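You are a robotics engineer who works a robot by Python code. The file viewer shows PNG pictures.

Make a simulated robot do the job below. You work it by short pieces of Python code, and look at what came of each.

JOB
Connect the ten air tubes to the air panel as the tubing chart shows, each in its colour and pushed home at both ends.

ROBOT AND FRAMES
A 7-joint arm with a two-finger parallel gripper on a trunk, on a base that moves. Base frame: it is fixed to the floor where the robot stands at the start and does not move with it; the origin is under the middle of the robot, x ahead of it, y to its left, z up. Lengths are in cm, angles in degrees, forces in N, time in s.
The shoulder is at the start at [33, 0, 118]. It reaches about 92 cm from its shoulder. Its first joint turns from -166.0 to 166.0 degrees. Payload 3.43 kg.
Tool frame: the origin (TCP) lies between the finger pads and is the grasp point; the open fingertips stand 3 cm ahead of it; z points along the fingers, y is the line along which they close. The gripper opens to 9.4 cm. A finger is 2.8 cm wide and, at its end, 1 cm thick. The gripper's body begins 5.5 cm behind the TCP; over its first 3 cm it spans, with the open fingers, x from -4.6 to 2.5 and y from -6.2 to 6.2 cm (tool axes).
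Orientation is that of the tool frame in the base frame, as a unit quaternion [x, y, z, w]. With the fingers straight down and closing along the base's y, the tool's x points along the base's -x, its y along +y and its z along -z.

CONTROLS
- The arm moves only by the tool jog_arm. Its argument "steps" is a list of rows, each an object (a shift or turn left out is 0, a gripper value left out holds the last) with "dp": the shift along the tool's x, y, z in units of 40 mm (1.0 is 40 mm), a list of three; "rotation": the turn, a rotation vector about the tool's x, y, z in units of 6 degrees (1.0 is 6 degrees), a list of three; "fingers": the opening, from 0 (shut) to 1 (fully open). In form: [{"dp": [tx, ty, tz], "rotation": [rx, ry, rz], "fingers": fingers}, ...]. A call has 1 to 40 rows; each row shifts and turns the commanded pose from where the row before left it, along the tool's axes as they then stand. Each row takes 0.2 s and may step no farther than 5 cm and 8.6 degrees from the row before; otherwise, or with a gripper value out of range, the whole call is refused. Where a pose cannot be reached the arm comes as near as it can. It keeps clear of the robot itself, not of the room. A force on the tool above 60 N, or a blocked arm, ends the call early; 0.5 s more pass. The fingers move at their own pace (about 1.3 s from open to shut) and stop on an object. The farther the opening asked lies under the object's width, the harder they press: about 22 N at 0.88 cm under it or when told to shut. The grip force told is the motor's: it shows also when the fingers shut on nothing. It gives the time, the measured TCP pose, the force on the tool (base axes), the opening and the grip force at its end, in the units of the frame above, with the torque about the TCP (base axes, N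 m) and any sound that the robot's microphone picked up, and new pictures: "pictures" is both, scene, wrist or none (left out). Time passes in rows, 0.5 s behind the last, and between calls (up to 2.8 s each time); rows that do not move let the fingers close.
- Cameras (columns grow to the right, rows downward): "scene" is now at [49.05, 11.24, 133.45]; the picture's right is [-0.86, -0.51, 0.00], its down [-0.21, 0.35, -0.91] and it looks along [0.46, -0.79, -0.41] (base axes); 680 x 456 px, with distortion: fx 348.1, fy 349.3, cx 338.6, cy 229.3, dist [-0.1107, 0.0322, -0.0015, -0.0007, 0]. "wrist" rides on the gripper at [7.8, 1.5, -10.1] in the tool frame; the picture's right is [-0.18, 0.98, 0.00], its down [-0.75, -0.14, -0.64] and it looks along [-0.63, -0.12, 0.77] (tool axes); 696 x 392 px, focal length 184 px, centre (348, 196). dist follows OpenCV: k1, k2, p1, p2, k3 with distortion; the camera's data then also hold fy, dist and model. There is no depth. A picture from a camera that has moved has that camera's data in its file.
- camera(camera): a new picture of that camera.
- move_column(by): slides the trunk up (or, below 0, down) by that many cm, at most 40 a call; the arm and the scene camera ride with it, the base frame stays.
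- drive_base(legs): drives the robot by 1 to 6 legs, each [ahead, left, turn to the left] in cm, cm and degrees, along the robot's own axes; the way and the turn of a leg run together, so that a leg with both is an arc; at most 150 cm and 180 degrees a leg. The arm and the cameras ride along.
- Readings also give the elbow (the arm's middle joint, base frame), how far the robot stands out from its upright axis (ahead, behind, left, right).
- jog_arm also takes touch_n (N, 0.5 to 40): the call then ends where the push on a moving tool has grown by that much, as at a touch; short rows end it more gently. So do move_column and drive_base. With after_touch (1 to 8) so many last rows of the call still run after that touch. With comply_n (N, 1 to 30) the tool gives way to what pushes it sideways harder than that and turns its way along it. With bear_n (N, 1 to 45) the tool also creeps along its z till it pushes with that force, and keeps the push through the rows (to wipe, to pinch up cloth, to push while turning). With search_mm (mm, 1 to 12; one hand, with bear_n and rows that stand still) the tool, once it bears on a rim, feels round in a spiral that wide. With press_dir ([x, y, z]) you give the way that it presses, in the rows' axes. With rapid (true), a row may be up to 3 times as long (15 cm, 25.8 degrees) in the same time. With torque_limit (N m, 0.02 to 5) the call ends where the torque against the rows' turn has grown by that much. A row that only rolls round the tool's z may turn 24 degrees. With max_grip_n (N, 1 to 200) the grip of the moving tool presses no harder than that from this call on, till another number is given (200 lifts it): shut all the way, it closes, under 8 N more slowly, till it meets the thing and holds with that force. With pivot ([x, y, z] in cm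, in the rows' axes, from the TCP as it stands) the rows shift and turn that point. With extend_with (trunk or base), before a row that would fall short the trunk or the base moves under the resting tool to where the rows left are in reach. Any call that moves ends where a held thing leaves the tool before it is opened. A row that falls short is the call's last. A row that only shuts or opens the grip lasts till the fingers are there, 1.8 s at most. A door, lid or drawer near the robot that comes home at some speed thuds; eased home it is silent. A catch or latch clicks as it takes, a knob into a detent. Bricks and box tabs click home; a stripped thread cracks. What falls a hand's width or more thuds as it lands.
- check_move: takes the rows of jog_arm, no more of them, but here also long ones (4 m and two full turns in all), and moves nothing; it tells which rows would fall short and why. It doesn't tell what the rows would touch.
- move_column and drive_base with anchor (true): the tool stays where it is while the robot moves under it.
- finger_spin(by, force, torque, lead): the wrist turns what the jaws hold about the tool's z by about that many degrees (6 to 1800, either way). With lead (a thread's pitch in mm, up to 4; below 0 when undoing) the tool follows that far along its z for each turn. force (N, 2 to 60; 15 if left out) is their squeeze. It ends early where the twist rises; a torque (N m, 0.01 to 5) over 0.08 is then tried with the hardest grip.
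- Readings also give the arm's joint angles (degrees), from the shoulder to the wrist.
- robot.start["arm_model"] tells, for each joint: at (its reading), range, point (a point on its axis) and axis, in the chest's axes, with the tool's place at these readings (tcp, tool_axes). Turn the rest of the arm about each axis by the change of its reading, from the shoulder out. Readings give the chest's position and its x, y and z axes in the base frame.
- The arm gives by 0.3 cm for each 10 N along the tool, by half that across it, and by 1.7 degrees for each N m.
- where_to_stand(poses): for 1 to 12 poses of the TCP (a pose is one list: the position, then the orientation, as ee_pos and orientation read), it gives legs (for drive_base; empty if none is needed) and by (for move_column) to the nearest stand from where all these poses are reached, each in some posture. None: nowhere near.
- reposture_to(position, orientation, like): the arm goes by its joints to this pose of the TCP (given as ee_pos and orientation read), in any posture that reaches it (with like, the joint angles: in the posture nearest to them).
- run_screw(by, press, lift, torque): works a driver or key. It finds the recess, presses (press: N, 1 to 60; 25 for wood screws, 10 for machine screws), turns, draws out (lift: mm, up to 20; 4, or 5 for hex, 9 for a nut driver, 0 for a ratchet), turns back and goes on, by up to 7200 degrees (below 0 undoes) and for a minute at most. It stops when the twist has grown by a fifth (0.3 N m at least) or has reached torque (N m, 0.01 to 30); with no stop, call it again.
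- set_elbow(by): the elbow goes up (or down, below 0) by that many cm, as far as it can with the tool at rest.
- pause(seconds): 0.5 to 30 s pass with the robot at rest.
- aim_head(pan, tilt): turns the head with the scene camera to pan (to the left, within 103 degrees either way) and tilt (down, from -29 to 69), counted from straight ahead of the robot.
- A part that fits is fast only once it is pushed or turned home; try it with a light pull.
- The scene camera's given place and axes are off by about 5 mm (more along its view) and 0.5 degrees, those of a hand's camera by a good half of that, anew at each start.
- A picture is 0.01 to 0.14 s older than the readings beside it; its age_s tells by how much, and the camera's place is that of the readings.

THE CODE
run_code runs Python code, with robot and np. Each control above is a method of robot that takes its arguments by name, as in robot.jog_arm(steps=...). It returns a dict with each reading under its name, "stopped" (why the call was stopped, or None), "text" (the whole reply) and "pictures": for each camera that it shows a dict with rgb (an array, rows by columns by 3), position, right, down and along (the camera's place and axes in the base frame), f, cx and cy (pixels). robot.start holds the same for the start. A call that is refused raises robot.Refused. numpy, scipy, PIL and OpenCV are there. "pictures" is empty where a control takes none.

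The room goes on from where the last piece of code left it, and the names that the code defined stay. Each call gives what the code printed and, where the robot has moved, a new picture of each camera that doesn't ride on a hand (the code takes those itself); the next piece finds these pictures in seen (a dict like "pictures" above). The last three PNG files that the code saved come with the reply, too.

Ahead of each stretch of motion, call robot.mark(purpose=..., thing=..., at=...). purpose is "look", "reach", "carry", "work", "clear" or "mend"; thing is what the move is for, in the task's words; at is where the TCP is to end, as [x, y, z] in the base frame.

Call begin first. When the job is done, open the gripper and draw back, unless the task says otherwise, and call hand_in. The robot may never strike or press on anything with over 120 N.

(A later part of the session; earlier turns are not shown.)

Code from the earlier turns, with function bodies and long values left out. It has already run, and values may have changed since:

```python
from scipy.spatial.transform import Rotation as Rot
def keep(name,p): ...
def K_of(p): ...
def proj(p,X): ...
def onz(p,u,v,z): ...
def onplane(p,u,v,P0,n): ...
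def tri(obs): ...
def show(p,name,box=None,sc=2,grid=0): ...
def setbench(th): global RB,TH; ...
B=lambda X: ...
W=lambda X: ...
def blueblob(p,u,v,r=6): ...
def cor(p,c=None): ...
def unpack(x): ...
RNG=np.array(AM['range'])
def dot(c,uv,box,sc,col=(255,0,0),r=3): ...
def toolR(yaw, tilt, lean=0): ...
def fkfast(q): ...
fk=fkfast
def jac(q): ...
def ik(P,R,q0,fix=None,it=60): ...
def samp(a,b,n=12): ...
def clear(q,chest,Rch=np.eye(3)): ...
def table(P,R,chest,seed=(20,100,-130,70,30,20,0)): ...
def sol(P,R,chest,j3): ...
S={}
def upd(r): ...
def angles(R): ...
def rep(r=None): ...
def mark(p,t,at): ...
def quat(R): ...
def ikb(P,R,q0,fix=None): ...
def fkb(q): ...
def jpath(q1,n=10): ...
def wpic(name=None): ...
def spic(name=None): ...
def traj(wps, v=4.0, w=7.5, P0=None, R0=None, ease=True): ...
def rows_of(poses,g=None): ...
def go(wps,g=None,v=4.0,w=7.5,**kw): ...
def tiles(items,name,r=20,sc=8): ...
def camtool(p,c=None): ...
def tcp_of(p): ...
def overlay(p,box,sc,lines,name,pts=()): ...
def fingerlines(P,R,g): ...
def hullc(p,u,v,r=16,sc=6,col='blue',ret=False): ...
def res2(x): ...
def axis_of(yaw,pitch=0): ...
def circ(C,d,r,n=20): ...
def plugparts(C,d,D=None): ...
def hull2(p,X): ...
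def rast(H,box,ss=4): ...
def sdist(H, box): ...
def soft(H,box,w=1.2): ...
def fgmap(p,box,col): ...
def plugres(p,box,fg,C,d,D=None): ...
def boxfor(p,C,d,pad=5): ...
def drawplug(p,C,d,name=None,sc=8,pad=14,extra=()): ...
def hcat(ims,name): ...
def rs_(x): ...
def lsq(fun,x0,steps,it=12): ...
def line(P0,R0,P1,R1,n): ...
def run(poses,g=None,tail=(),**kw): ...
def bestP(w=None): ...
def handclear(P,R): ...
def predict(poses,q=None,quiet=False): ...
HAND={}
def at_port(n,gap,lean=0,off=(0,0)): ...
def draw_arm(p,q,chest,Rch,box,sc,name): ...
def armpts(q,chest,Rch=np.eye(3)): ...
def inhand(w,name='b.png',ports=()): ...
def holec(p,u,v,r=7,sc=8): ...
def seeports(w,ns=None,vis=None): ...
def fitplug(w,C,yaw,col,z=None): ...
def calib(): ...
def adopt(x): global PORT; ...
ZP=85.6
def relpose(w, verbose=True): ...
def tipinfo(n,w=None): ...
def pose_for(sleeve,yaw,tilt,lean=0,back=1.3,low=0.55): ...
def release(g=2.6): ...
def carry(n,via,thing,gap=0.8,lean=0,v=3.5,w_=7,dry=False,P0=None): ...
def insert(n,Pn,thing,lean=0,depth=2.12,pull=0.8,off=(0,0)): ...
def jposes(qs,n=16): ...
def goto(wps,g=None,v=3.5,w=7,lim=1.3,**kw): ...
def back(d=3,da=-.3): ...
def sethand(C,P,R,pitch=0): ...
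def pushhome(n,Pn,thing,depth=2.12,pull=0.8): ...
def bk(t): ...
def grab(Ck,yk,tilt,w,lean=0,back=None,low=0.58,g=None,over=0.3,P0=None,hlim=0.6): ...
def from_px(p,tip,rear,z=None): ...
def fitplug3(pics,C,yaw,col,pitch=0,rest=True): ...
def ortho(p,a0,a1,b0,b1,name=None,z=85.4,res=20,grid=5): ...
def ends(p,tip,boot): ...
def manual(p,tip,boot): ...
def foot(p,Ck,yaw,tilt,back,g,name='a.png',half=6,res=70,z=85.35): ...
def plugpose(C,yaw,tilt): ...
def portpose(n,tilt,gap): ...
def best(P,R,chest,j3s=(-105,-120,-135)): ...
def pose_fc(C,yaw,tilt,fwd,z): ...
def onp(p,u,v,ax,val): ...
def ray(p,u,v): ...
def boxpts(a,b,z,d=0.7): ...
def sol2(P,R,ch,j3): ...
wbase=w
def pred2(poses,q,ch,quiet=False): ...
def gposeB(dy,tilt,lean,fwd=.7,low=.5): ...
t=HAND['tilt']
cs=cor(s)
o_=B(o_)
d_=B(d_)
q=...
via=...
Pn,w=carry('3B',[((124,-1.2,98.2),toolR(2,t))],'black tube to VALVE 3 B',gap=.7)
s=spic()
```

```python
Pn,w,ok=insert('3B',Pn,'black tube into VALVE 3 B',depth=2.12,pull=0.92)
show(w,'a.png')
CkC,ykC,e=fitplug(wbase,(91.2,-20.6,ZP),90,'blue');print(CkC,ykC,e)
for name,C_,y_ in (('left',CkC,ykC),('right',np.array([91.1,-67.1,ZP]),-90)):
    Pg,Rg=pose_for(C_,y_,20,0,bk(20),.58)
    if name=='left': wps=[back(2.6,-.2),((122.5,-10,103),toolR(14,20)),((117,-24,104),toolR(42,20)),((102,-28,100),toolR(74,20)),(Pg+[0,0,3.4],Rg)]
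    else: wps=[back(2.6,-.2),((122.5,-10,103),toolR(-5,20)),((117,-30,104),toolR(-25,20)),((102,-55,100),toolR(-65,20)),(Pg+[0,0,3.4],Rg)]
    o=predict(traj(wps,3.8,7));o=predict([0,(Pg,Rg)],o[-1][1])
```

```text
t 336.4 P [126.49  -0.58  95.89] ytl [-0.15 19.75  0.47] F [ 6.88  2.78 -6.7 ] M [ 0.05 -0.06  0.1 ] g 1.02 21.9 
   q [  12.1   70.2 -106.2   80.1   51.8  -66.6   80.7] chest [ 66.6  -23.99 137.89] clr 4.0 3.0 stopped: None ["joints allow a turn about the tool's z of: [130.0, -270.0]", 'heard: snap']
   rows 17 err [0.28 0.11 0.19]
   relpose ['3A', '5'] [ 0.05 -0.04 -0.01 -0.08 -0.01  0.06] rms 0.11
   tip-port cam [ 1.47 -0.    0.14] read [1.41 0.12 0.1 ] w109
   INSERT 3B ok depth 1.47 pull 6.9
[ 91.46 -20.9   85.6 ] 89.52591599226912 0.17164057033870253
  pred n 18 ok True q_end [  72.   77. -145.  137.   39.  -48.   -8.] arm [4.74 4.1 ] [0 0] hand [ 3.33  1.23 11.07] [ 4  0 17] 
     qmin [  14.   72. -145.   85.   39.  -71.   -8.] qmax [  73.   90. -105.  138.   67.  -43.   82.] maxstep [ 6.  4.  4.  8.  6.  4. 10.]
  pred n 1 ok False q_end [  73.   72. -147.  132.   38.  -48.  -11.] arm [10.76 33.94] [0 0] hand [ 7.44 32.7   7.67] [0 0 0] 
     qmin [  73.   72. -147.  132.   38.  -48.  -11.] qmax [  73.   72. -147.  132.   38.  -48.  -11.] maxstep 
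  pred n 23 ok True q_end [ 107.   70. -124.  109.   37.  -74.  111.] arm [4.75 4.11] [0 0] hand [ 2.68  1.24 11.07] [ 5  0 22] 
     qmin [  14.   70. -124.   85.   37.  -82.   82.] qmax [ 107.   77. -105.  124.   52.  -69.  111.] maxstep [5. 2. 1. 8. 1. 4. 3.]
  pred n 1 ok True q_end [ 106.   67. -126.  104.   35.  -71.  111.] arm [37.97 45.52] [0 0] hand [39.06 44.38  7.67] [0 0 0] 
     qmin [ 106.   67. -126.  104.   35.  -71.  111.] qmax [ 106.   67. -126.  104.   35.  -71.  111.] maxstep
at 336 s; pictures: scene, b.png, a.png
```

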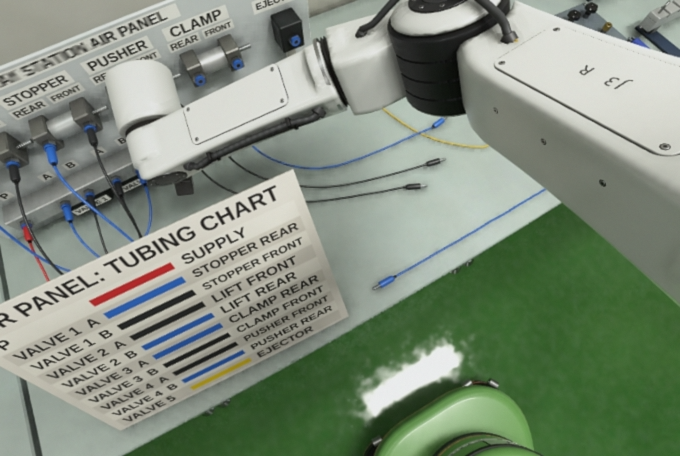

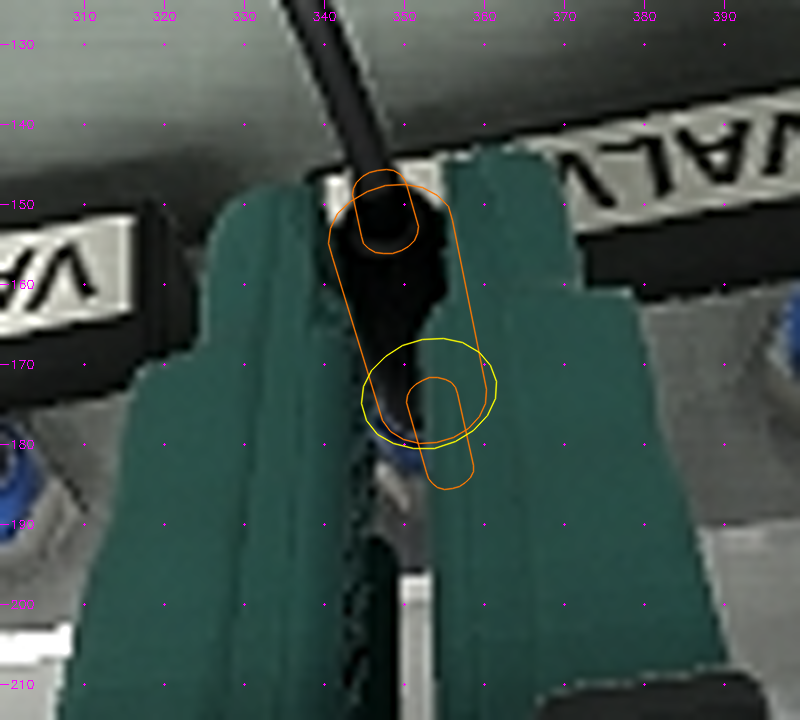

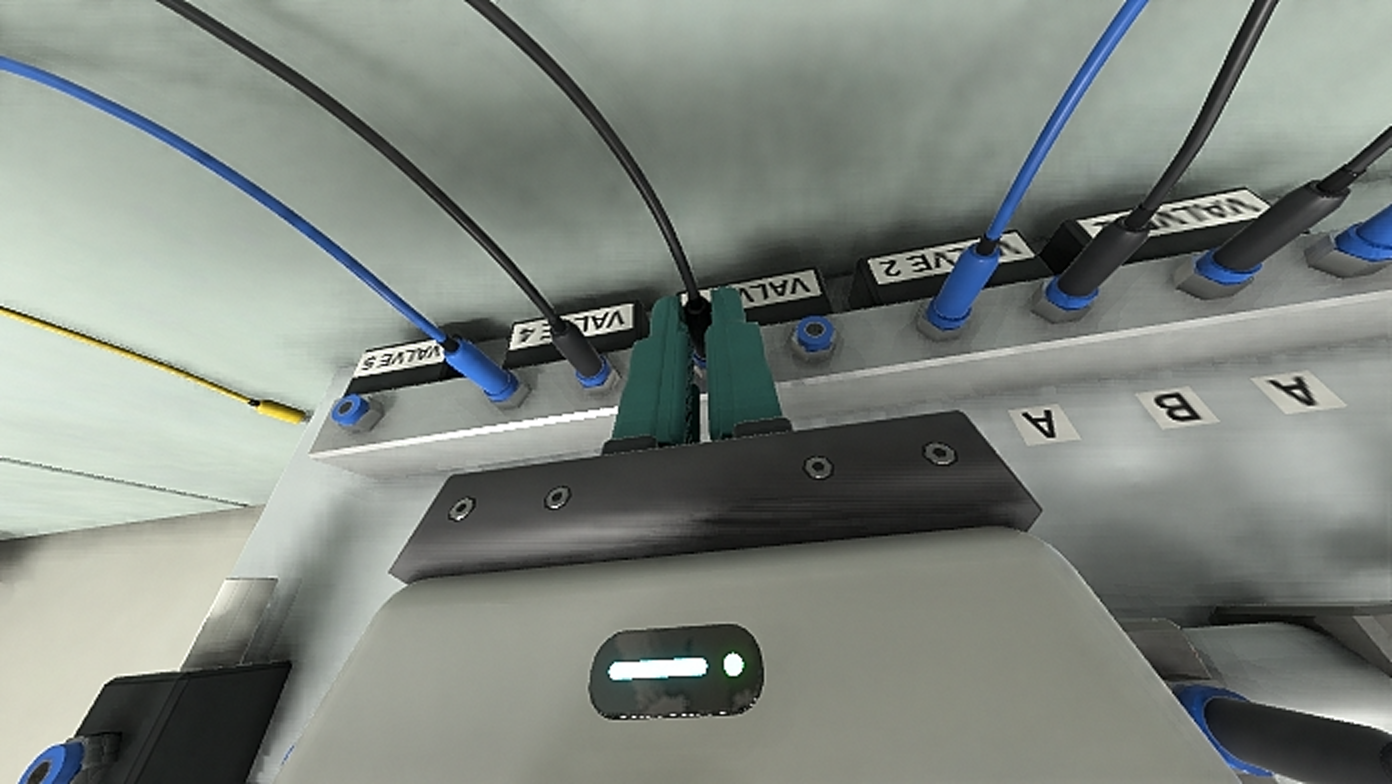

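```python
qq=np.array([60,75,-125,115,50,-60,140.])
for C_,y_ in (((98.5,-30,ZP),-115),((98.5,-30,ZP),-130),((104.5,-36.5,ZP),-122),((107.2,-42.5,ZP),-100),((115,-49.3,ZP),-80)):
    for tilt in (0,8):
        Pg,Rg=pose_for(C_,y_,tilt,0,bk(tilt),.58);out=[]
        for j3 in (-110,-122,-135,-145):
            q,ok=ikb(Pg,Rg,qq,(2,j3));out.append('%s J1 %.0f J4 %.0f J6 %.0f J7 %.0f c %.1f'%('ok' if ok else 'NO',q[0],q[3],q[5],q[6],clear(q,S['chest'],S['Rch'])[0]))
        print(C_,y_,tilt,' | '.join(out),np.round(handclear(Pg,Rg)[0],1))
Pg,Rg=pose_for(CkC,ykC,20,0,bk(20),.58)
wps=[back(2.6,-.2),((123,-10,103),toolR(14,20)),((117.5,-24,104),toolR(42,20)),((102,-28,100),toolR(74,20)),(Pg+[0,0,3.4],Rg),(Pg,Rg)]
print(robot.check_move(steps=rows_of(traj(wps,3.8,7)))['text'])
```

```text
(98.5, -30, 85.6) -115 0 NO J1 96 J4 119 J6 -113 J7 136 c 7.9 | NO J1 102 J4 121 J6 -106 J7 143 c 8.9 | NO J1 70 J4 125 J6 -70 J7 172 c 13.3 | NO J1 58 J4 125 J6 -53 J7 172 c 13.3 9.0
(98.5, -30, 85.6) -115 8 NO J1 87 J4 117 J6 -115 J7 144 c 4.9 | ok J1 86 J4 121 J6 -105 J7 161 c 7.8 | NO J1 62 J4 124 J6 -75 J7 172 c 10.5 | NO J1 50 J4 124 J6 -58 J7 172 c 10.5 8.5
(98.5, -30, 85.6) -130 0 NO J1 97 J4 119 J6 -113 J7 149 c 7.8 | NO J1 95 J4 122 J6 -101 J7 167 c 9.8 | NO J1 70 J4 125 J6 -70 J7 172 c 13.4 | NO J1 57 J4 125 J6 -53 J7 172 c 13.4 11.4
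(98.5, -30, 85.6) -130 8 NO J1 87 J4 116 J6 -115 J7 160 c 5.5 | NO J1 81 J4 121 J6 -100 J7 172 c 8.8 | NO J1 61 J4 123 J6 -72 J7 172 c 10.7 | NO J1 49 J4 123 J6 -56 J7 172 c 10.9 10.7
(104.5, -36.5, 85.6) -122 0 ok J1 84 J4 111 J6 -93 J7 156 c 14.3 | NO J1 75 J4 113 J6 -75 J7 172 c 15.7 | NO J1 64 J4 114 J6 -55 J7 172 c 17.3 | NO J1 55 J4 114 J6 -42 J7 172 c 18.6 18.4
(104.5, -36.5, 85.6) -122 8 ok J1 77 J4 110 J6 -98 J7 162 c 11.9 | NO J1 69 J4 112 J6 -81 J7 172 c 13.3 | NO J1 58 J4 112 J6 -62 J7 172 c 14.7 | NO J1 49 J4 113 J6 -49 J7 172 c 15.8 17.9
(107.2, -42.5, 85.6) -100 0 ok J1 80 J4 104 J6 -83 J7 133 c 20.1 | ok J1 73 J4 105 J6 -67 J7 144 c 20.9 | ok J1 64 J4 106 J6 -50 J7 153 c 21.8 | ok J1 56 J4 106 J6 -38 J7 160 c 22.4 21.3
(107.2, -42.5, 85.6) -100 8 ok J1 77 J4 104 J6 -90 J7 137 c 17.2 | ok J1 71 J4 106 J6 -75 J7 149 c 18.2 | ok J1 61 J4 107 J6 -58 J7 160 c 19.2 | ok J1 53 J4 107 J6 -46 J7 167 c 20.0 20.4
(115, -49.3, 85.6) -80 0 ok J1 65 J4 83 J6 -69 J7 105 c 27.8 | ok J1 61 J4 83 J6 -57 J7 110 c 27.8 | ok J1 54 J4 84 J6 -45 J7 112 c 27.8 | ok J1 48 J4 84 J6 -36 J7 110 c 27.8 28.8
(115, -49.3, 85.6) -80 8 ok J1 66 J4 87 J6 -73 J7 112 c 24.7 | ok J1 62 J4 88 J6 -62 J7 119 c 25.0 | ok J1 55 J4 88 J6 -49 J7 125 c 25.3 | ok J1 48 J4 89 J6 -39 J7 128 c 25.6 27.4
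every row is in reach
at 336 s; pictures: scene
```

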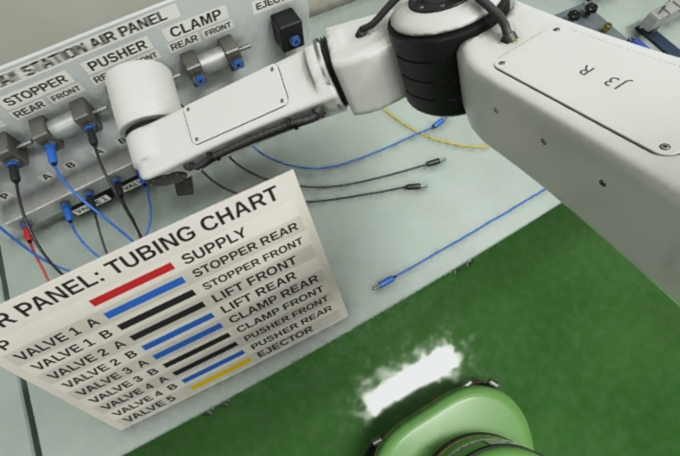

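```python
mark('clear','black tube at VALVE 3 B',back()[0]);release(2.6)
mark('reach','blue tube for VALVE 3 A',Pg)
wps=[back(2.6,-.2),((123,-10,103),toolR(14,20)),((117.5,-24,104),toolR(42,20)),((102,-28,100),toolR(74,20)),(Pg+[0,0,3.4],Rg)]
goto(wps,v=3.8)
w=wpic();show(w,'a.png')
Ck,yk,e=fitplug(w,CkC,ykC,'blue');print(Ck,yk,e)
drawplug(cor(w),Ck,axis_of(yk),'b.png',pad=25)
```

```text
released g 2.58 F [ 0.24 -0.15 -0.2 ] []
  pred n 18 ok True q_end [  72.   76. -145.  137.   40.  -49.   -9.] arm [4.76 4.02] [0 0] hand [ 3.85  1.23 11.07] [ 4  0 17] 
     qmin [  14.   72. -145.   84.   40.  -70.   -9.] qmax [  73.   90. -105.  138.   67.  -44.   82.] maxstep [ 6.  4.  4.  8.  6.  4. 10.]
t 342.4 P [ 90.86 -22.32  92.37] ytl [89.45 19.66  0.01] F [ 0.25  0.26 -0.1 ] M [-0.01  0.03  0.  ] g 2.58 0.1 
   q [  72.9   76.2 -146.   138.2   38.4  -49.5   -8. ] chest [ 66.52 -24.14 138.36] clr 11.9 34.5 stopped: None ["joints allow a turn about the tool's z of: [230.0, -160.0]"]
   rows 18 err [-0.59 -0.25  0.65] 0.35 deg
[ 91.29 -20.98  85.6 ] 89.731214569362 0.1892768461437404
at 342 s; pictures: scene, a.png, b.png
```

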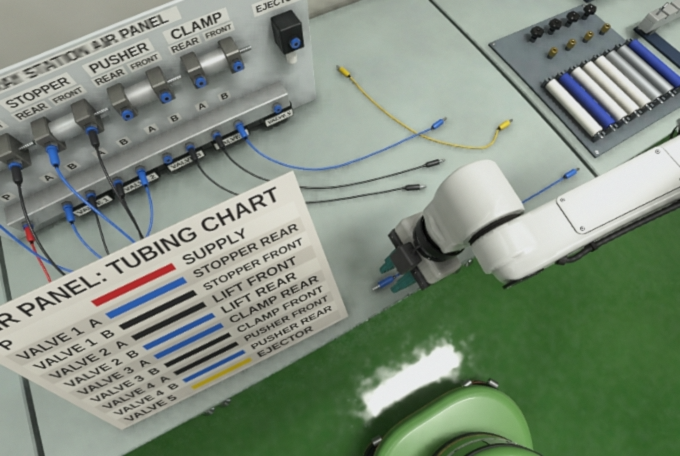

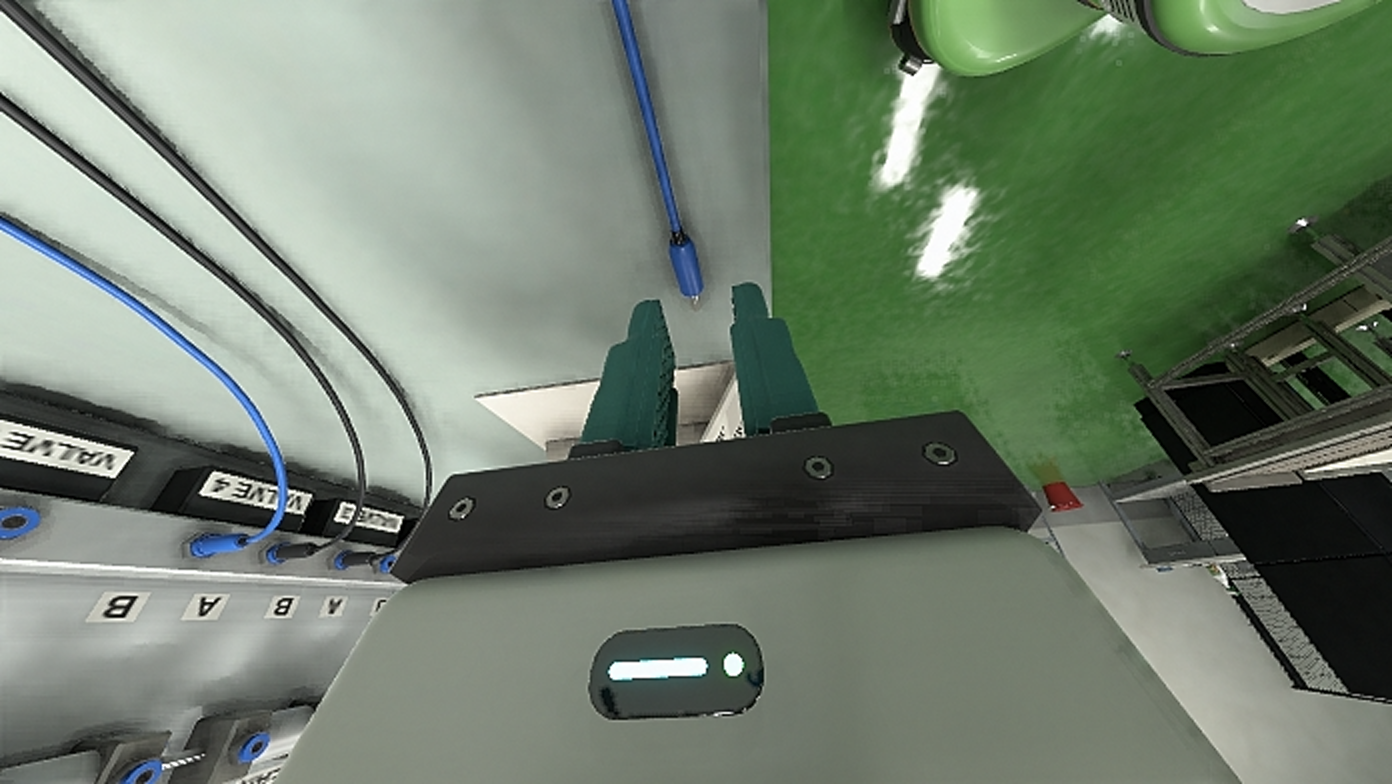

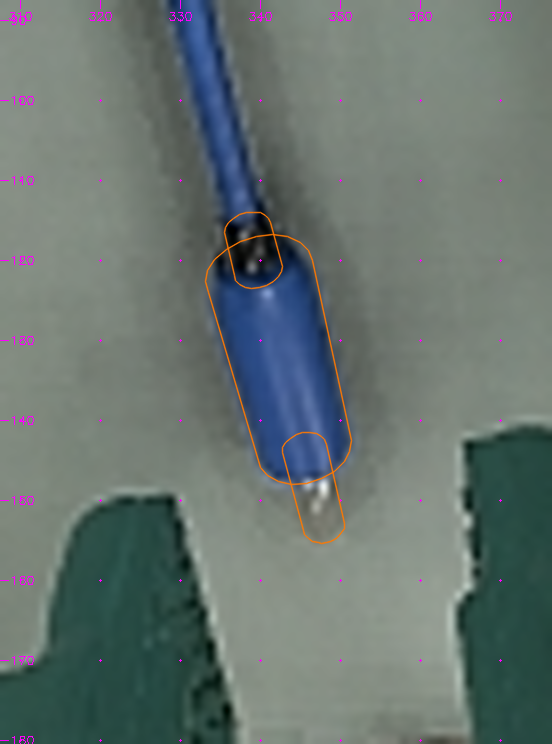

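```python
def ik(P,R,q0,fix=None,it=60):
    q=np.array(q0,float)
    if fix: q[fix[0]]=fix[1]
    for k in range(it):
        p,Rc,J,pts,ax=jac(q)
        e=np.r_[P-p,20*Rot.from_matrix(R@Rc.T).as_rotvec()]
        if np.linalg.norm(e)<0.02: return q,True
        if fix: J[:,fix[0]]=0
        for _ in range(2):
            dq=np.degrees(J.T@np.linalg.solve(J@J.T+0.5*np.eye(6),e))
            at=((q<=RNG[:,0]+1e-6)&(dq<0))|((q>=RNG[:,1]-1e-6)&(dq>0))
            if not at.any(): break
            J[:,at]=0
        m=np.abs(dq).max()
        if m>15:dq*=15/m
        q=np.clip(q+dq,RNG[:,0],RNG[:,1])
    return q,False
w,P0=grab(Ck,yk,20,w)
t=HAND['tilt']
via=[(P0+[0.8,-1,5],S['R']),((98,-37,112),toolR(88,t)),((101,-51,130),toolR(86,t)),((104,-51,136),toolR(85,t)),((113,-42,137),toolR(85,t)),((120.5,-31,133),toolR(84,t)),((121.3,-21,118),toolR(66,t)),((122.5,-9,105),toolR(30,t))]
via2=[((123.5,-1,101),toolR(10,t)),((124,3.4,98.2),toolR(2,t))]
o=carry('3A',via+via2,'',gap=.7,dry=True)
print([round(float(x[2][0]),1) for x in o][-12:],[round(float(x[3][1]),1) for x in o][-18:],[round(float(x[3][0]),1) for x in o][-12:])
```

```text
pred n 13 ok True q_end [  74.   70. -147.  131.   38.  -49.  -13.] arm [10.84 34.06] [12  4] hand [ 7.53 32.86  7.37] [12 12 12] 
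     qmin [  72.   70. -147.  131.   38.  -49.  -13.] qmax [  74.   76. -146.  137.   38.  -48.   -8.] maxstep [1. 1. 0. 1. 0. 0. 1.]
t 345.6 P [ 91.56 -21.73  88.34] ytl [89.53 20.15  0.05] F [ 1.18 -0.26  0.9 ] M [-0.   -0.03  0.02] g 1.06 22.3 
   q [  73.3   70.4 -146.6  131.4   38.6  -48.7  -12.3] chest [ 66.52 -24.14 138.35] clr 10.5 33.8 stopped: None ['mean force: [0.15, 0.03, 0.55]', "joints allow a turn about the tool's z of: [230.0, -160.0]", 'a touch in row 9; it went on from row 14']
   grasp P [ 91.53 -21.78  88.29] aim [ 91.28 -22.15  88.32]
   hand [0.18 0.   2.8 ] tilt 20.2
  pred n 42 ok False q_end [  -5.   91. -139.   80.   73.  -42.  100.] arm [3.   4.62] [41 41] hand [4.11 2.77 9.69] [36 40  0] 
     qmin [  -5.   73. -147.   80.   40.  -79.  -78.] qmax [ 95. 124. -89. 144. 143. -13. 101.] maxstep [ 9.  7. 11.  7. 34.  9. 36.]
  pred n 1 ok True q_end [  -6.   90. -138.   74.   78.  -42.   94.] arm [5.1  2.42] [0 0] hand [ 7.63  0.78 15.03] [0 0 0] 
     qmin [  -6.   90. -138.   74.   78.  -42.   94.] qmax [  -6.   90. -138.   74.   78.  -42.   94.] maxstep 
[22.4, 19.5, 16.8, 15.0, 11.4, 8.9, 7.2, 6.1, 5.0, 4.0, 3.1, 3.0] [25.5, 22.9, 20.3, 17.7, 15.2, 13.2, 11.2, 9.6, 8.6, 8.4, 7.2, 5.9, 5.3, 4.6, 3.6, 3.0, 2.8, 2.9] [18.2, 15.2, 12.9, 11.0, 7.5, 4.5, 4.1, 4.5, 5.4, 5.6, 5.4, 5.5]
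at 346 s; pictures: scene, b.png
```

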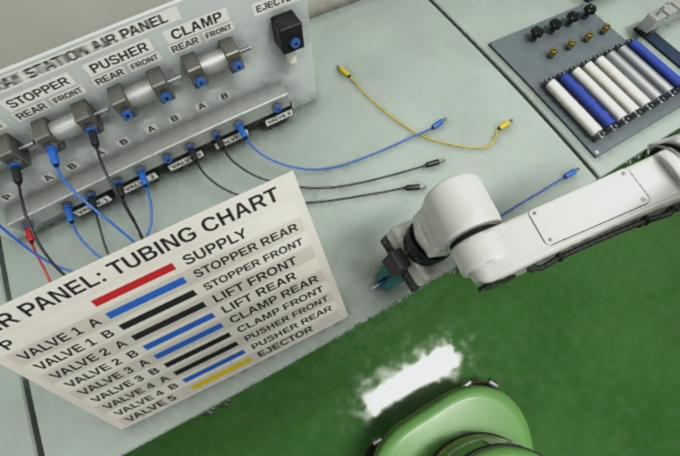

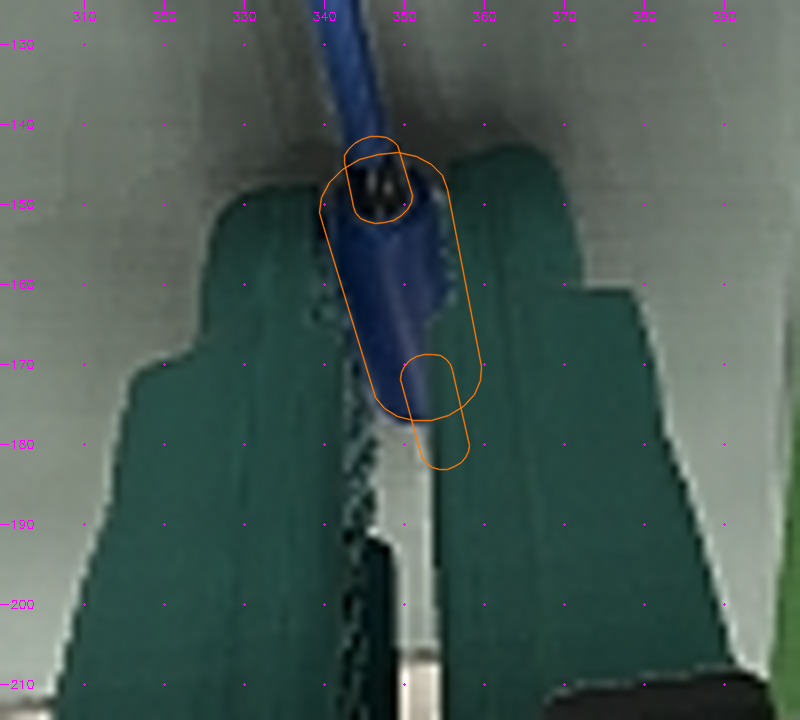

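```python
mark('mend','blue tube for VALVE 3 A',P0-0.45*axis_of(yk))
release(2.0)
w=wpic();Ck,yk,e=fitplug(w,(P0+S['R']@HAND['c']),yk,'blue');print(Ck,yk,e)
drawplug(cor(w),Ck,axis_of(yk),'a.png',pad=25)
P0=bestP(w);Pg,Rg=pose_for(Ck,yk,20,0,bk(20)+.05,.58);print(P0,Pg)
poses=line(P0,S['R'],Pg+[0,0,.25],Rg,2)+line(Pg+[0,0,.25],Rg,Pg-[0,0,.3],Rg,5)[1:]
r=upd(robot.jog_arm(steps=rows_of(poses)+[{'fingers':0.0}],touch_n=3.5,after_touch=1));rep()
w=wpic();P0=bestP(w);sethand(Ck,P0,S['R']);inhand(w,'b.png')
```

```text
released g 1.99 F [ 1.3  -0.85  0.7 ] []
[ 91.81 -20.92  85.6 ] 88.84051720863944 0.34461484640742457
[ 91.55 -21.81  88.29] [ 91.78 -22.14  88.32]
t 348.7 P [ 91.74 -22.23  88.34] ytl [88.93 20.01 -0.02] F [-0.32  0.55  1.  ] M [ 0.01 -0.01  0.03] g 1.04 22.1 
   q [  73.5   70.7 -146.3  131.1   39.   -48.3  -12.3] chest [ 66.52 -24.14 138.34] clr 10.8 33.6 stopped: stopped in row 8: the force on the tool changed by as much as was asked; the commanded pose now lies on the row's line, as far along as the tool got ["joints allow a turn about the tool's z of: [230.0, -160.0]", "stopped in row 8: the force on the tool changed by as much as was asked; the commanded pose now lies on the row's line, as far along as the tool got"]
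   hand [-0.23  0.    2.94] tilt 20.0
at 349 s; pictures: scene, a.png, b.png
```

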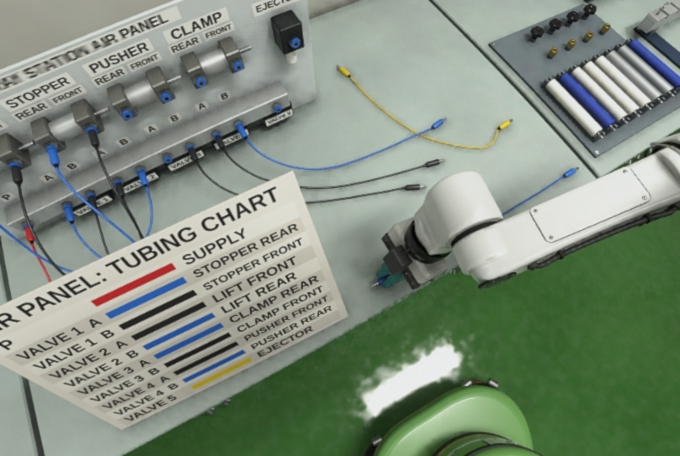

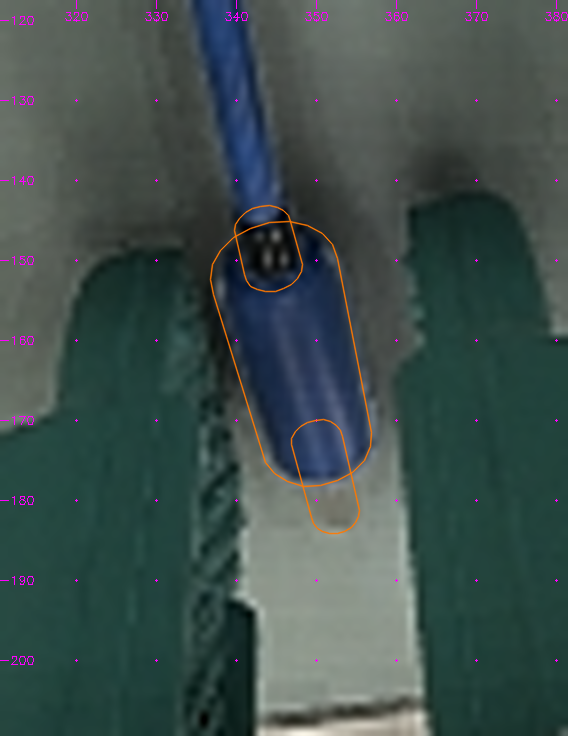

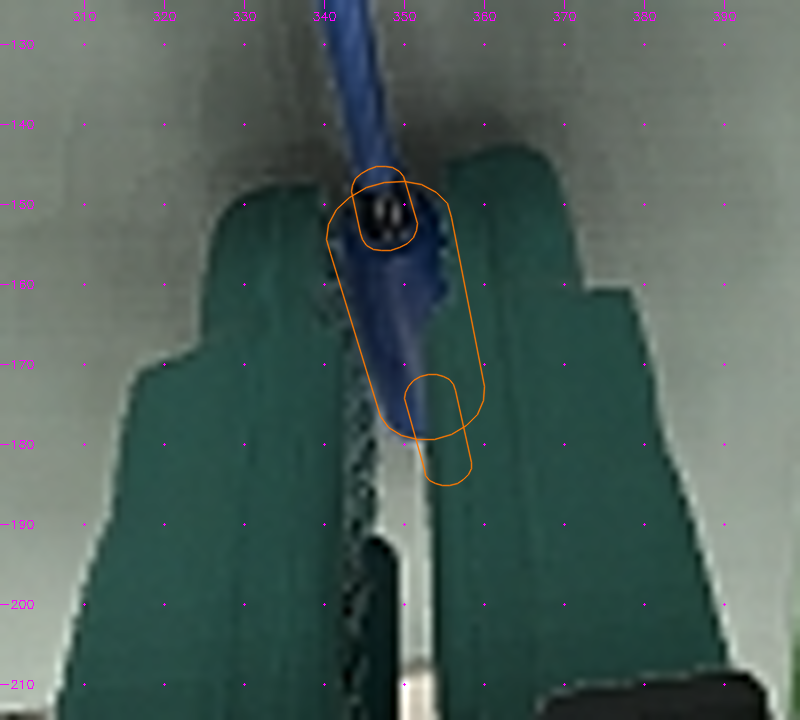

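```python
t=HAND['tilt']
def tryv(via,j3=None,show_=False):
    q=S['q'].copy()
    if j3: 
        for j in np.linspace(q[2],j3,6): q,ok=ikb(S['P'],S['R'],q,(2,j))
        print('start',q.round(),(fk(q)[2][3]+S['chest']).round(0))
    o=predict(traj(via+[at_port('3A',.7)],3.6,7),q)
    if show_:
        for x in o[::3]: print('      ',x[0],x[1].round())
    return o
via2=[((123.5,-1,101),toolR(10,t)),((124,3.4,98.2),toolR(2,t))]
vA=[(P0+[0.8,-1,5],S['R']),((98,-37,112),toolR(88,t)),((101,-51,130),toolR(86,t)),((104,-51,136),toolR(85,t)),((113,-42,137),toolR(85,t)),((120.5,-31,133),toolR(84,t)),((121.3,-21,118),toolR(66,t)),((122.5,-9,105),toolR(30,t))]
o=tryv(vA+via2,None,True)
vB=[(P0+[1.2,-1,5],S['R']),((100,-37,110),toolR(76,t)),((105,-53,128),toolR(62,t)),((108,-53,136),toolR(58,t)),((116,-43,137),toolR(62,t)),((123,-31,133),toolR(68,t)),((122.3,-21,118),toolR(58,t)),((122.7,-9,105),toolR(28,t))]
o=tryv(vB+via2,None,True)
o=tryv(vA+via2,-135);o=tryv(vA+via2,-125)
```

```text
pred n 41 ok False q_end [  -5.   92. -139.   81.   73.  -42.  101.] arm [2.64 5.01] [40 40] hand [4.1  2.85 9.76] [35 39  0] 
     qmin [  -5.   73. -147.   81.   41.  -79.  -78.] qmax [ 95. 124. -89. 144. 143. -13. 101.] maxstep [ 9.  7. 10.  7. 33.  9. 36.]
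       True [  74.   73. -145.  134.   41.  -49.  -12.]
       True [  75.   90. -135.  143.   57.  -46.  -15.]
       True [  78.  108. -125.  143.   86.  -37.  -34.]
       True [  86.  117. -110.  135.  117.  -45.  -59.]
       True [ 94. 118. -99. 123. 131. -61. -74.]
       True [ 94. 122. -91. 110. 141. -74. -78.]
       True [ 82. 124. -90. 100. 143. -78. -72.]
       True [ 68. 124. -92.  96. 141. -75. -63.]
       True [ 55. 121. -98.  95. 137. -68. -54.]
       True [  48.  121. -109.  104.  130.  -49.  -35.]
       True [  34.  121. -127.  110.  118.  -29.   -8.]
       True [  17.  117. -147.  110.   76.  -16.   59.]
       True [  10.  105. -141.  101.   67.  -33.   88.]
       True [  -4.   94. -139.   84.   73.  -42.  101.]
  pred n 41 ok True q_end [  -4.   91. -138.   81.   72.  -43.  101.] arm [2.65 5.01] [40 40] hand [4.16 2.85 9.75] [35 39  0] 
     qmin [  -4.   73. -144.   81.   41.  -72.  -55.] qmax [ 93. 124. -90. 142. 137. -18. 101.] maxstep [ 7.  5.  9.  7. 15.  7. 22.]
       True [  73.   73. -144.  134.   41.  -49.  -12.]
       True [  75.   88. -134.  142.   56.  -47.  -12.]
       True [  80.  104. -124.  141.   81.  -40.  -23.]
       True [  86.  112. -111.  133.  108.  -43.  -41.]
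       True [  92.  114. -101.  121.  123.  -55.  -53.]
       True [ 92. 119. -93. 109. 133. -66. -54.]
       True [ 84. 123. -90.  99. 137. -72. -49.]
       True [ 71. 124. -92.  97. 137. -69. -42.]
       True [ 56. 121. -97.  93. 133. -66. -37.]
       True [  49.  120. -106.  103.  126.  -51.  -23.]
       True [  39.  119. -121.  109.  113.  -35.   -2.]
       True [  20.  118. -144.  110.   80.  -18.   53.]
       True [  11.  105. -140.  102.   66.  -33.   87.]
       True [  -3.   94. -138.   84.   72.  -43.  100.]
start [  96.   49. -135.  132.   45.  -76.  -39.] [ 66. -51. 112.]
  pred n 41 ok True q_end [  7.  64. -98.  78.  45. -73.  80.] arm [1.65 5.01] [40 40] hand [4.1  2.85 9.76] [35 39  0] 
     qmin [   7.   50. -137.   78.   44. -106.  -57.] qmax [ 97.  97. -62. 144. 120. -68.  80.] maxstep [ 6.  3.  7.  7.  7.  4. 11.]
start [  99.   41. -125.  132.   52.  -90.  -45.] [ 66. -47. 109.]
  pred n 41 ok True q_end [  6.  57. -88.  76.  38. -78.  74.] arm [-1.09  5.01] [40 40] hand [4.1  2.85 9.76] [35 39  0] 
     qmin [   6.   43. -137.   76.   38. -115.  -52.] qmax [105.  89. -54. 144. 115. -78.  74.] maxstep [6. 4. 8. 8. 7. 5. 9.]
at 349 s; pictures: none, as the robot has not moved
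```

```python
vB=[(P0+[1.2,-1,5],S['R']),((100,-37,110),toolR(76,t)),((105,-53,128),toolR(62,t)),((108,-53,136),toolR(58,t)),((116,-42,137),toolR(60,t)),((124,-30.5,132.5),toolR(62,t)),((122.8,-20,118),toolR(42,t)),((122.9,-8,105),toolR(20,t))]
o=tryv(vB+via2)
mark('carry','blue tube to VALVE 3 A',at_port('3A',.7)[0])
goto(vB,v=3.6,w=7)
s=spic();ortho(s,85,145,-75,5,'c.png',res=14);w=wpic();show(w,'a.png')
o=carry('3A',via2,'',gap=.7,dry=True)
```

```text
pred n 41 ok True q_end [  -6.   92. -141.   81.   73.  -41.  102.] arm [2.64 5.01] [40 40] hand [4.09 2.85 9.74] [35 39  0] 
     qmin [  -6.   73. -144.   81.   41.  -72.  -55.] qmax [ 93. 124. -90. 142. 138. -19. 102.] maxstep [ 7.  5.  8.  7. 12.  7. 18.]
  pred n 37 ok True q_end [  13.  110. -143.  106.   67.  -29.   86.] arm [8.22 9.98] [36 36] hand [4.09 6.   9.72] [36 36  0] 
     qmin [  13.   73. -145.   94.   41.  -71.  -55.] qmax [ 93. 124. -89. 142. 138. -19.  86.] maxstep [ 7.  5.  8.  5. 12.  7. 18.]
t 356.4 P [122.95  -7.73 104.74] ytl [20.29 19.75  0.17] F [-0.08  0.39 -0.7 ] M [0.01 0.02 0.03] g 1.03 22.2 
   q [  27.8   87.  -114.3  104.3   60.7  -58.    67.4] chest [ 66.64 -24.1  138.79] clr 8.2 9.7 stopped: None ["joints allow a turn about the tool's z of: [160.0, -260.0]"]
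   rows 37 err [ 0.05  0.27 -0.26] 0.43 deg
  pred n 6 ok True q_end [   5.   75. -114.   79.   56.  -63.   89.] arm [2.55 5.  ] [5 5] hand [ 4.16  2.88 15.03] [0 4 5] 
     qmin [   5.   75. -114.   79.   56.  -64.   71.] qmax [  25.   86. -113.  102.   59.  -59.   89.] maxstep [5. 3. 1. 6. 2. 2. 5.]
  pred n 1 ok True q_end [   3.   75. -113.   73.   58.  -61.   85.] arm [4.39 2.81] [0 0] hand [ 7.24  1.15 15.03] [0 0 0] 
     qmin [   3.   75. -113.   73.   58.  -61.   85.] qmax [   3.   75. -113.   73.   58.  -61.   85.] maxstep
at 357 s; pictures: scene, c.png, a.png
```

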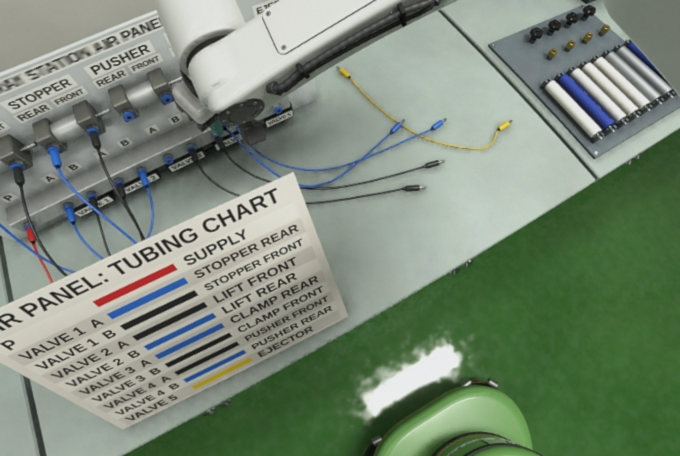

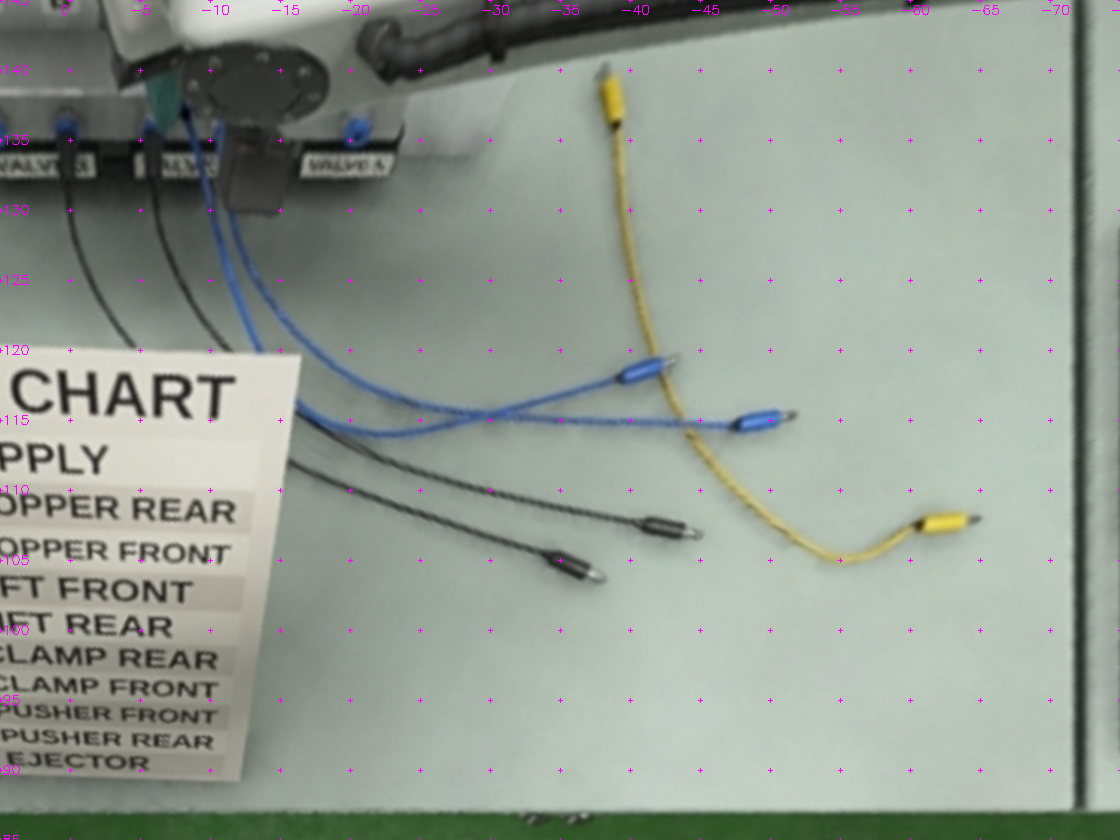

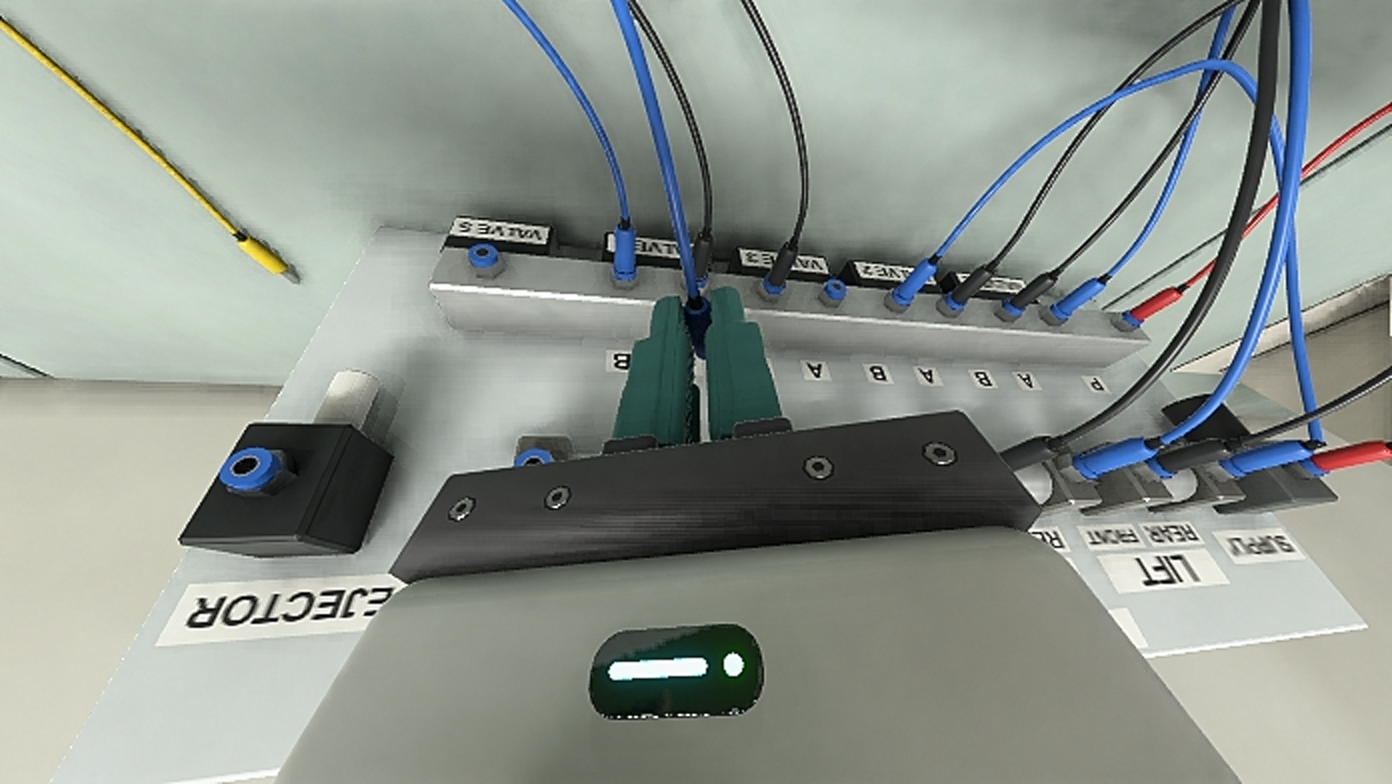

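```python
Pn,w=carry('3A',via2,'blue tube to VALVE 3 A',gap=.7)
s=spic();ortho(s,85,135,-65,5,'c.png',res=14)
```

```text
pred n 6 ok True q_end [   5.   75. -114.   79.   56.  -63.   89.] arm [2.55 5.  ] [5 5] hand [ 4.16  2.88 15.03] [0 4 5] 
     qmin [   5.   75. -114.   79.   56.  -64.   71.] qmax [  25.   86. -113.  102.   59.  -59.   89.] maxstep [5. 3. 1. 6. 2. 2. 5.]
  pred n 1 ok True q_end [   3.   75. -113.   73.   58.  -61.   85.] arm [4.39 2.81] [0 0] hand [ 7.24  1.15 15.03] [0 0 0] 
     qmin [   3.   75. -113.   73.   58.  -61.   85.] qmax [   3.   75. -113.   73.   58.  -61.   85.] maxstep 
t 358.7 P [124.56   4.01  96.15] ytl [ 0.03 20.13  0.24] F [ 0.63 -0.07  0.2 ] M [0.02 0.01 0.02] g 1.03 21.8 
   q [   5.5   75.8 -112.8   80.1   56.6  -63.3   89. ] chest [ 66.53 -24.04 137.92] clr 2.8 4.8 stopped: None ["joints allow a turn about the tool's z of: [120.0, -270.0]"]
   rows 6 err [0.25 0.1  0.46] 0.27 deg
   relpose ['CLAMP_F', 'EJECT', '5'] [-0.03  0.08 -0.01  0.04 -0.04 -0.02] rms 0.07
   tip-port cam [-0.37  0.06  0.53] read [-0.42  0.09  0.5 ] w116
at 359 s; pictures: scene, a.png, b.png, c.png
```

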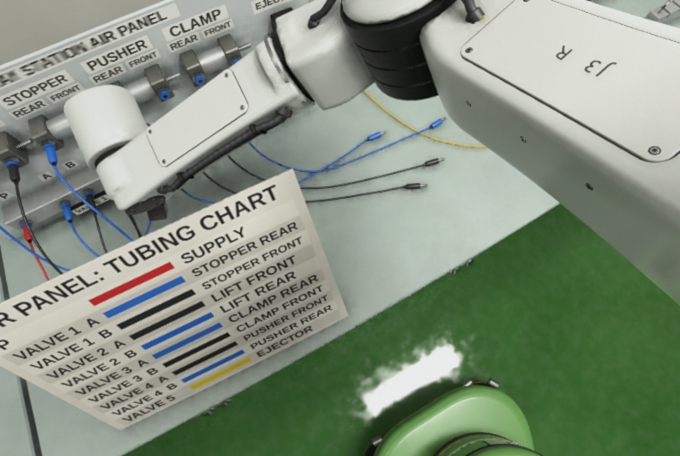

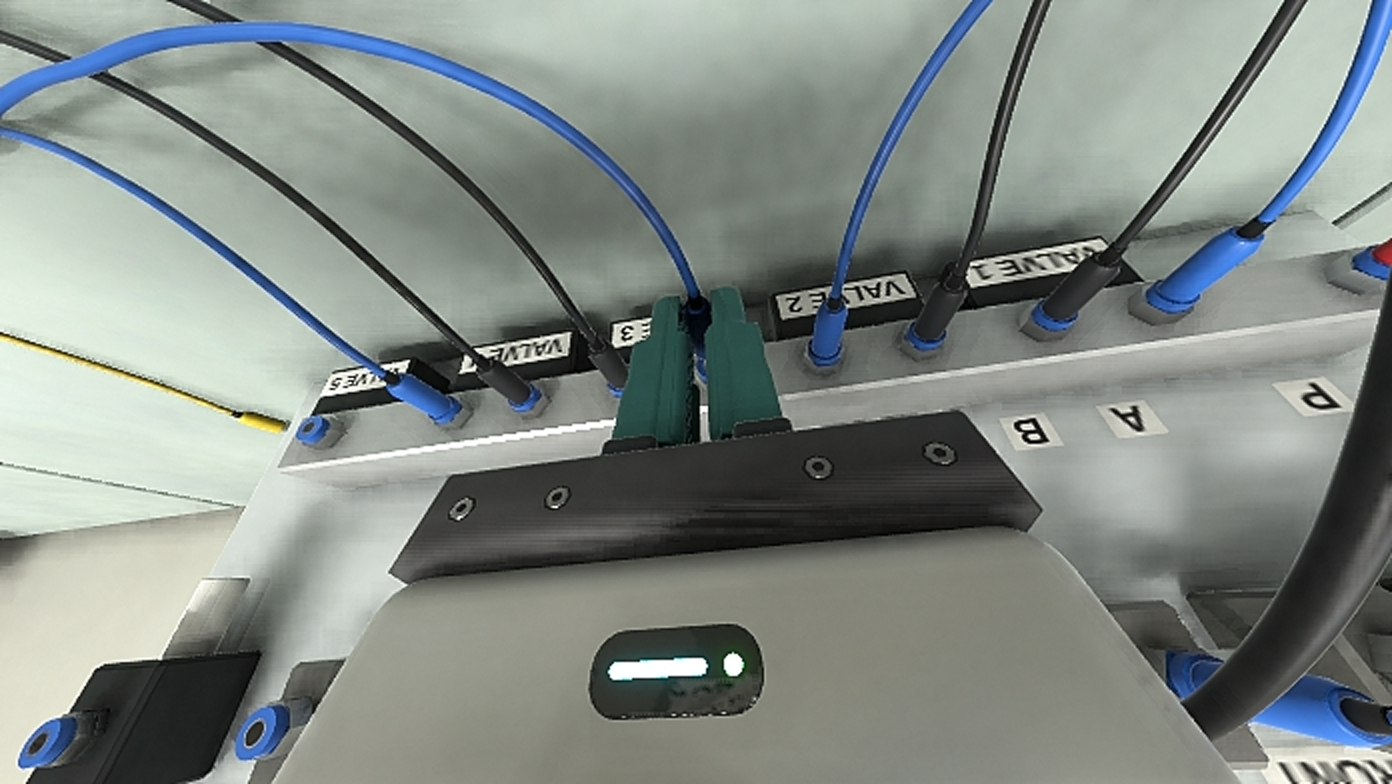

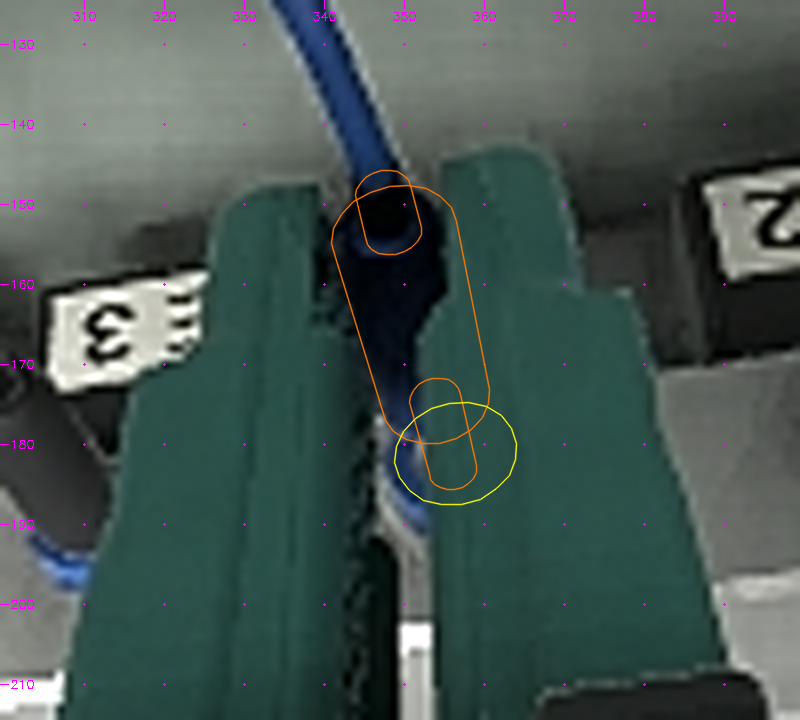

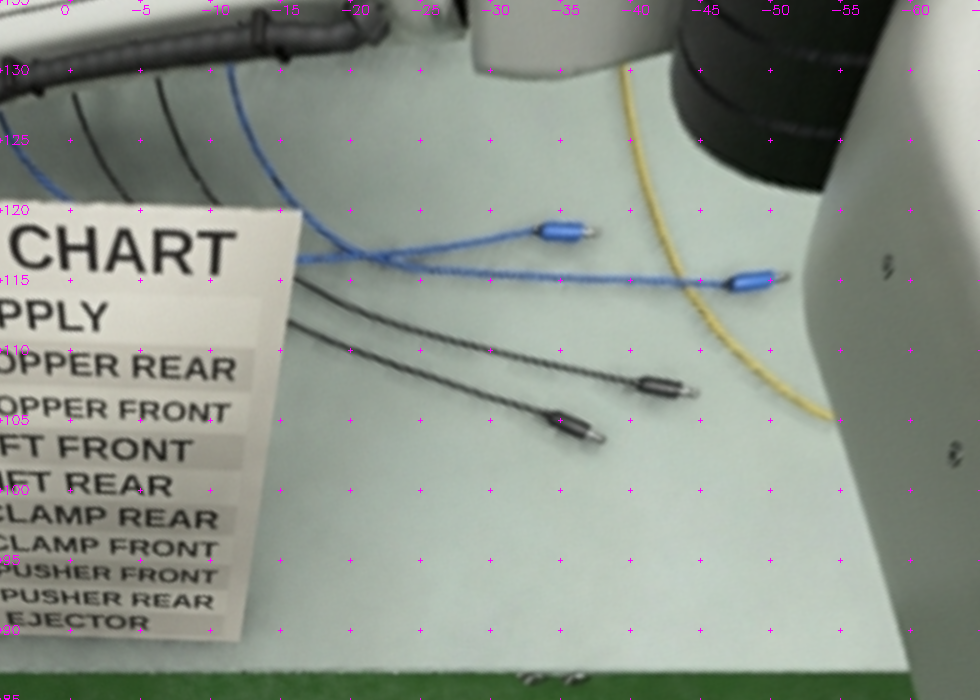

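```python
Pn,w,ok=insert('3A',Pn,'blue tube into VALVE 3 A',depth=2.12,pull=0.92)
show(w,'a.png')
s=spic();ortho(s,100,130,-55,-10,'c.png',res=24)
```

```text
t 361.2 P [125.     3.84  95.28] ytl [ 0.06 19.25 -0.44] F [-3.83  0.73 -0.2 ] M [ 0.02  0.11 -0.01] g 1.03 22.7 
   q [   4.6   74.6 -112.1   77.1   57.5  -63.2   86.6] chest [ 66.55 -24.05 137.91] clr 3.2 4.1 stopped: stopped in row 10: the force on the tool changed by as much as was asked; the commanded pose now lies on the row's line, as far along as the tool got ["joints allow a turn about the tool's z of: [120.0, -270.0]", "stopped in row 10: the force on the tool changed by as much as was asked; the commanded pose now lies on the row's line, as far along as the tool got"]
   rows 17 err [-1.22 -0.07 -0.41]
   relpose ['5'] [ 0.03  0.03 -0.03  0.02  0.    0.02] rms 0.02
   tip-port cam [ 0.09 -0.2  -0.51] read [ 0.   -0.13 -0.48] w118
   INSERT 3A CHECK depth 0.09 pull -3.8
at 361 s; pictures: scene, b.png, a.png, c.png
```

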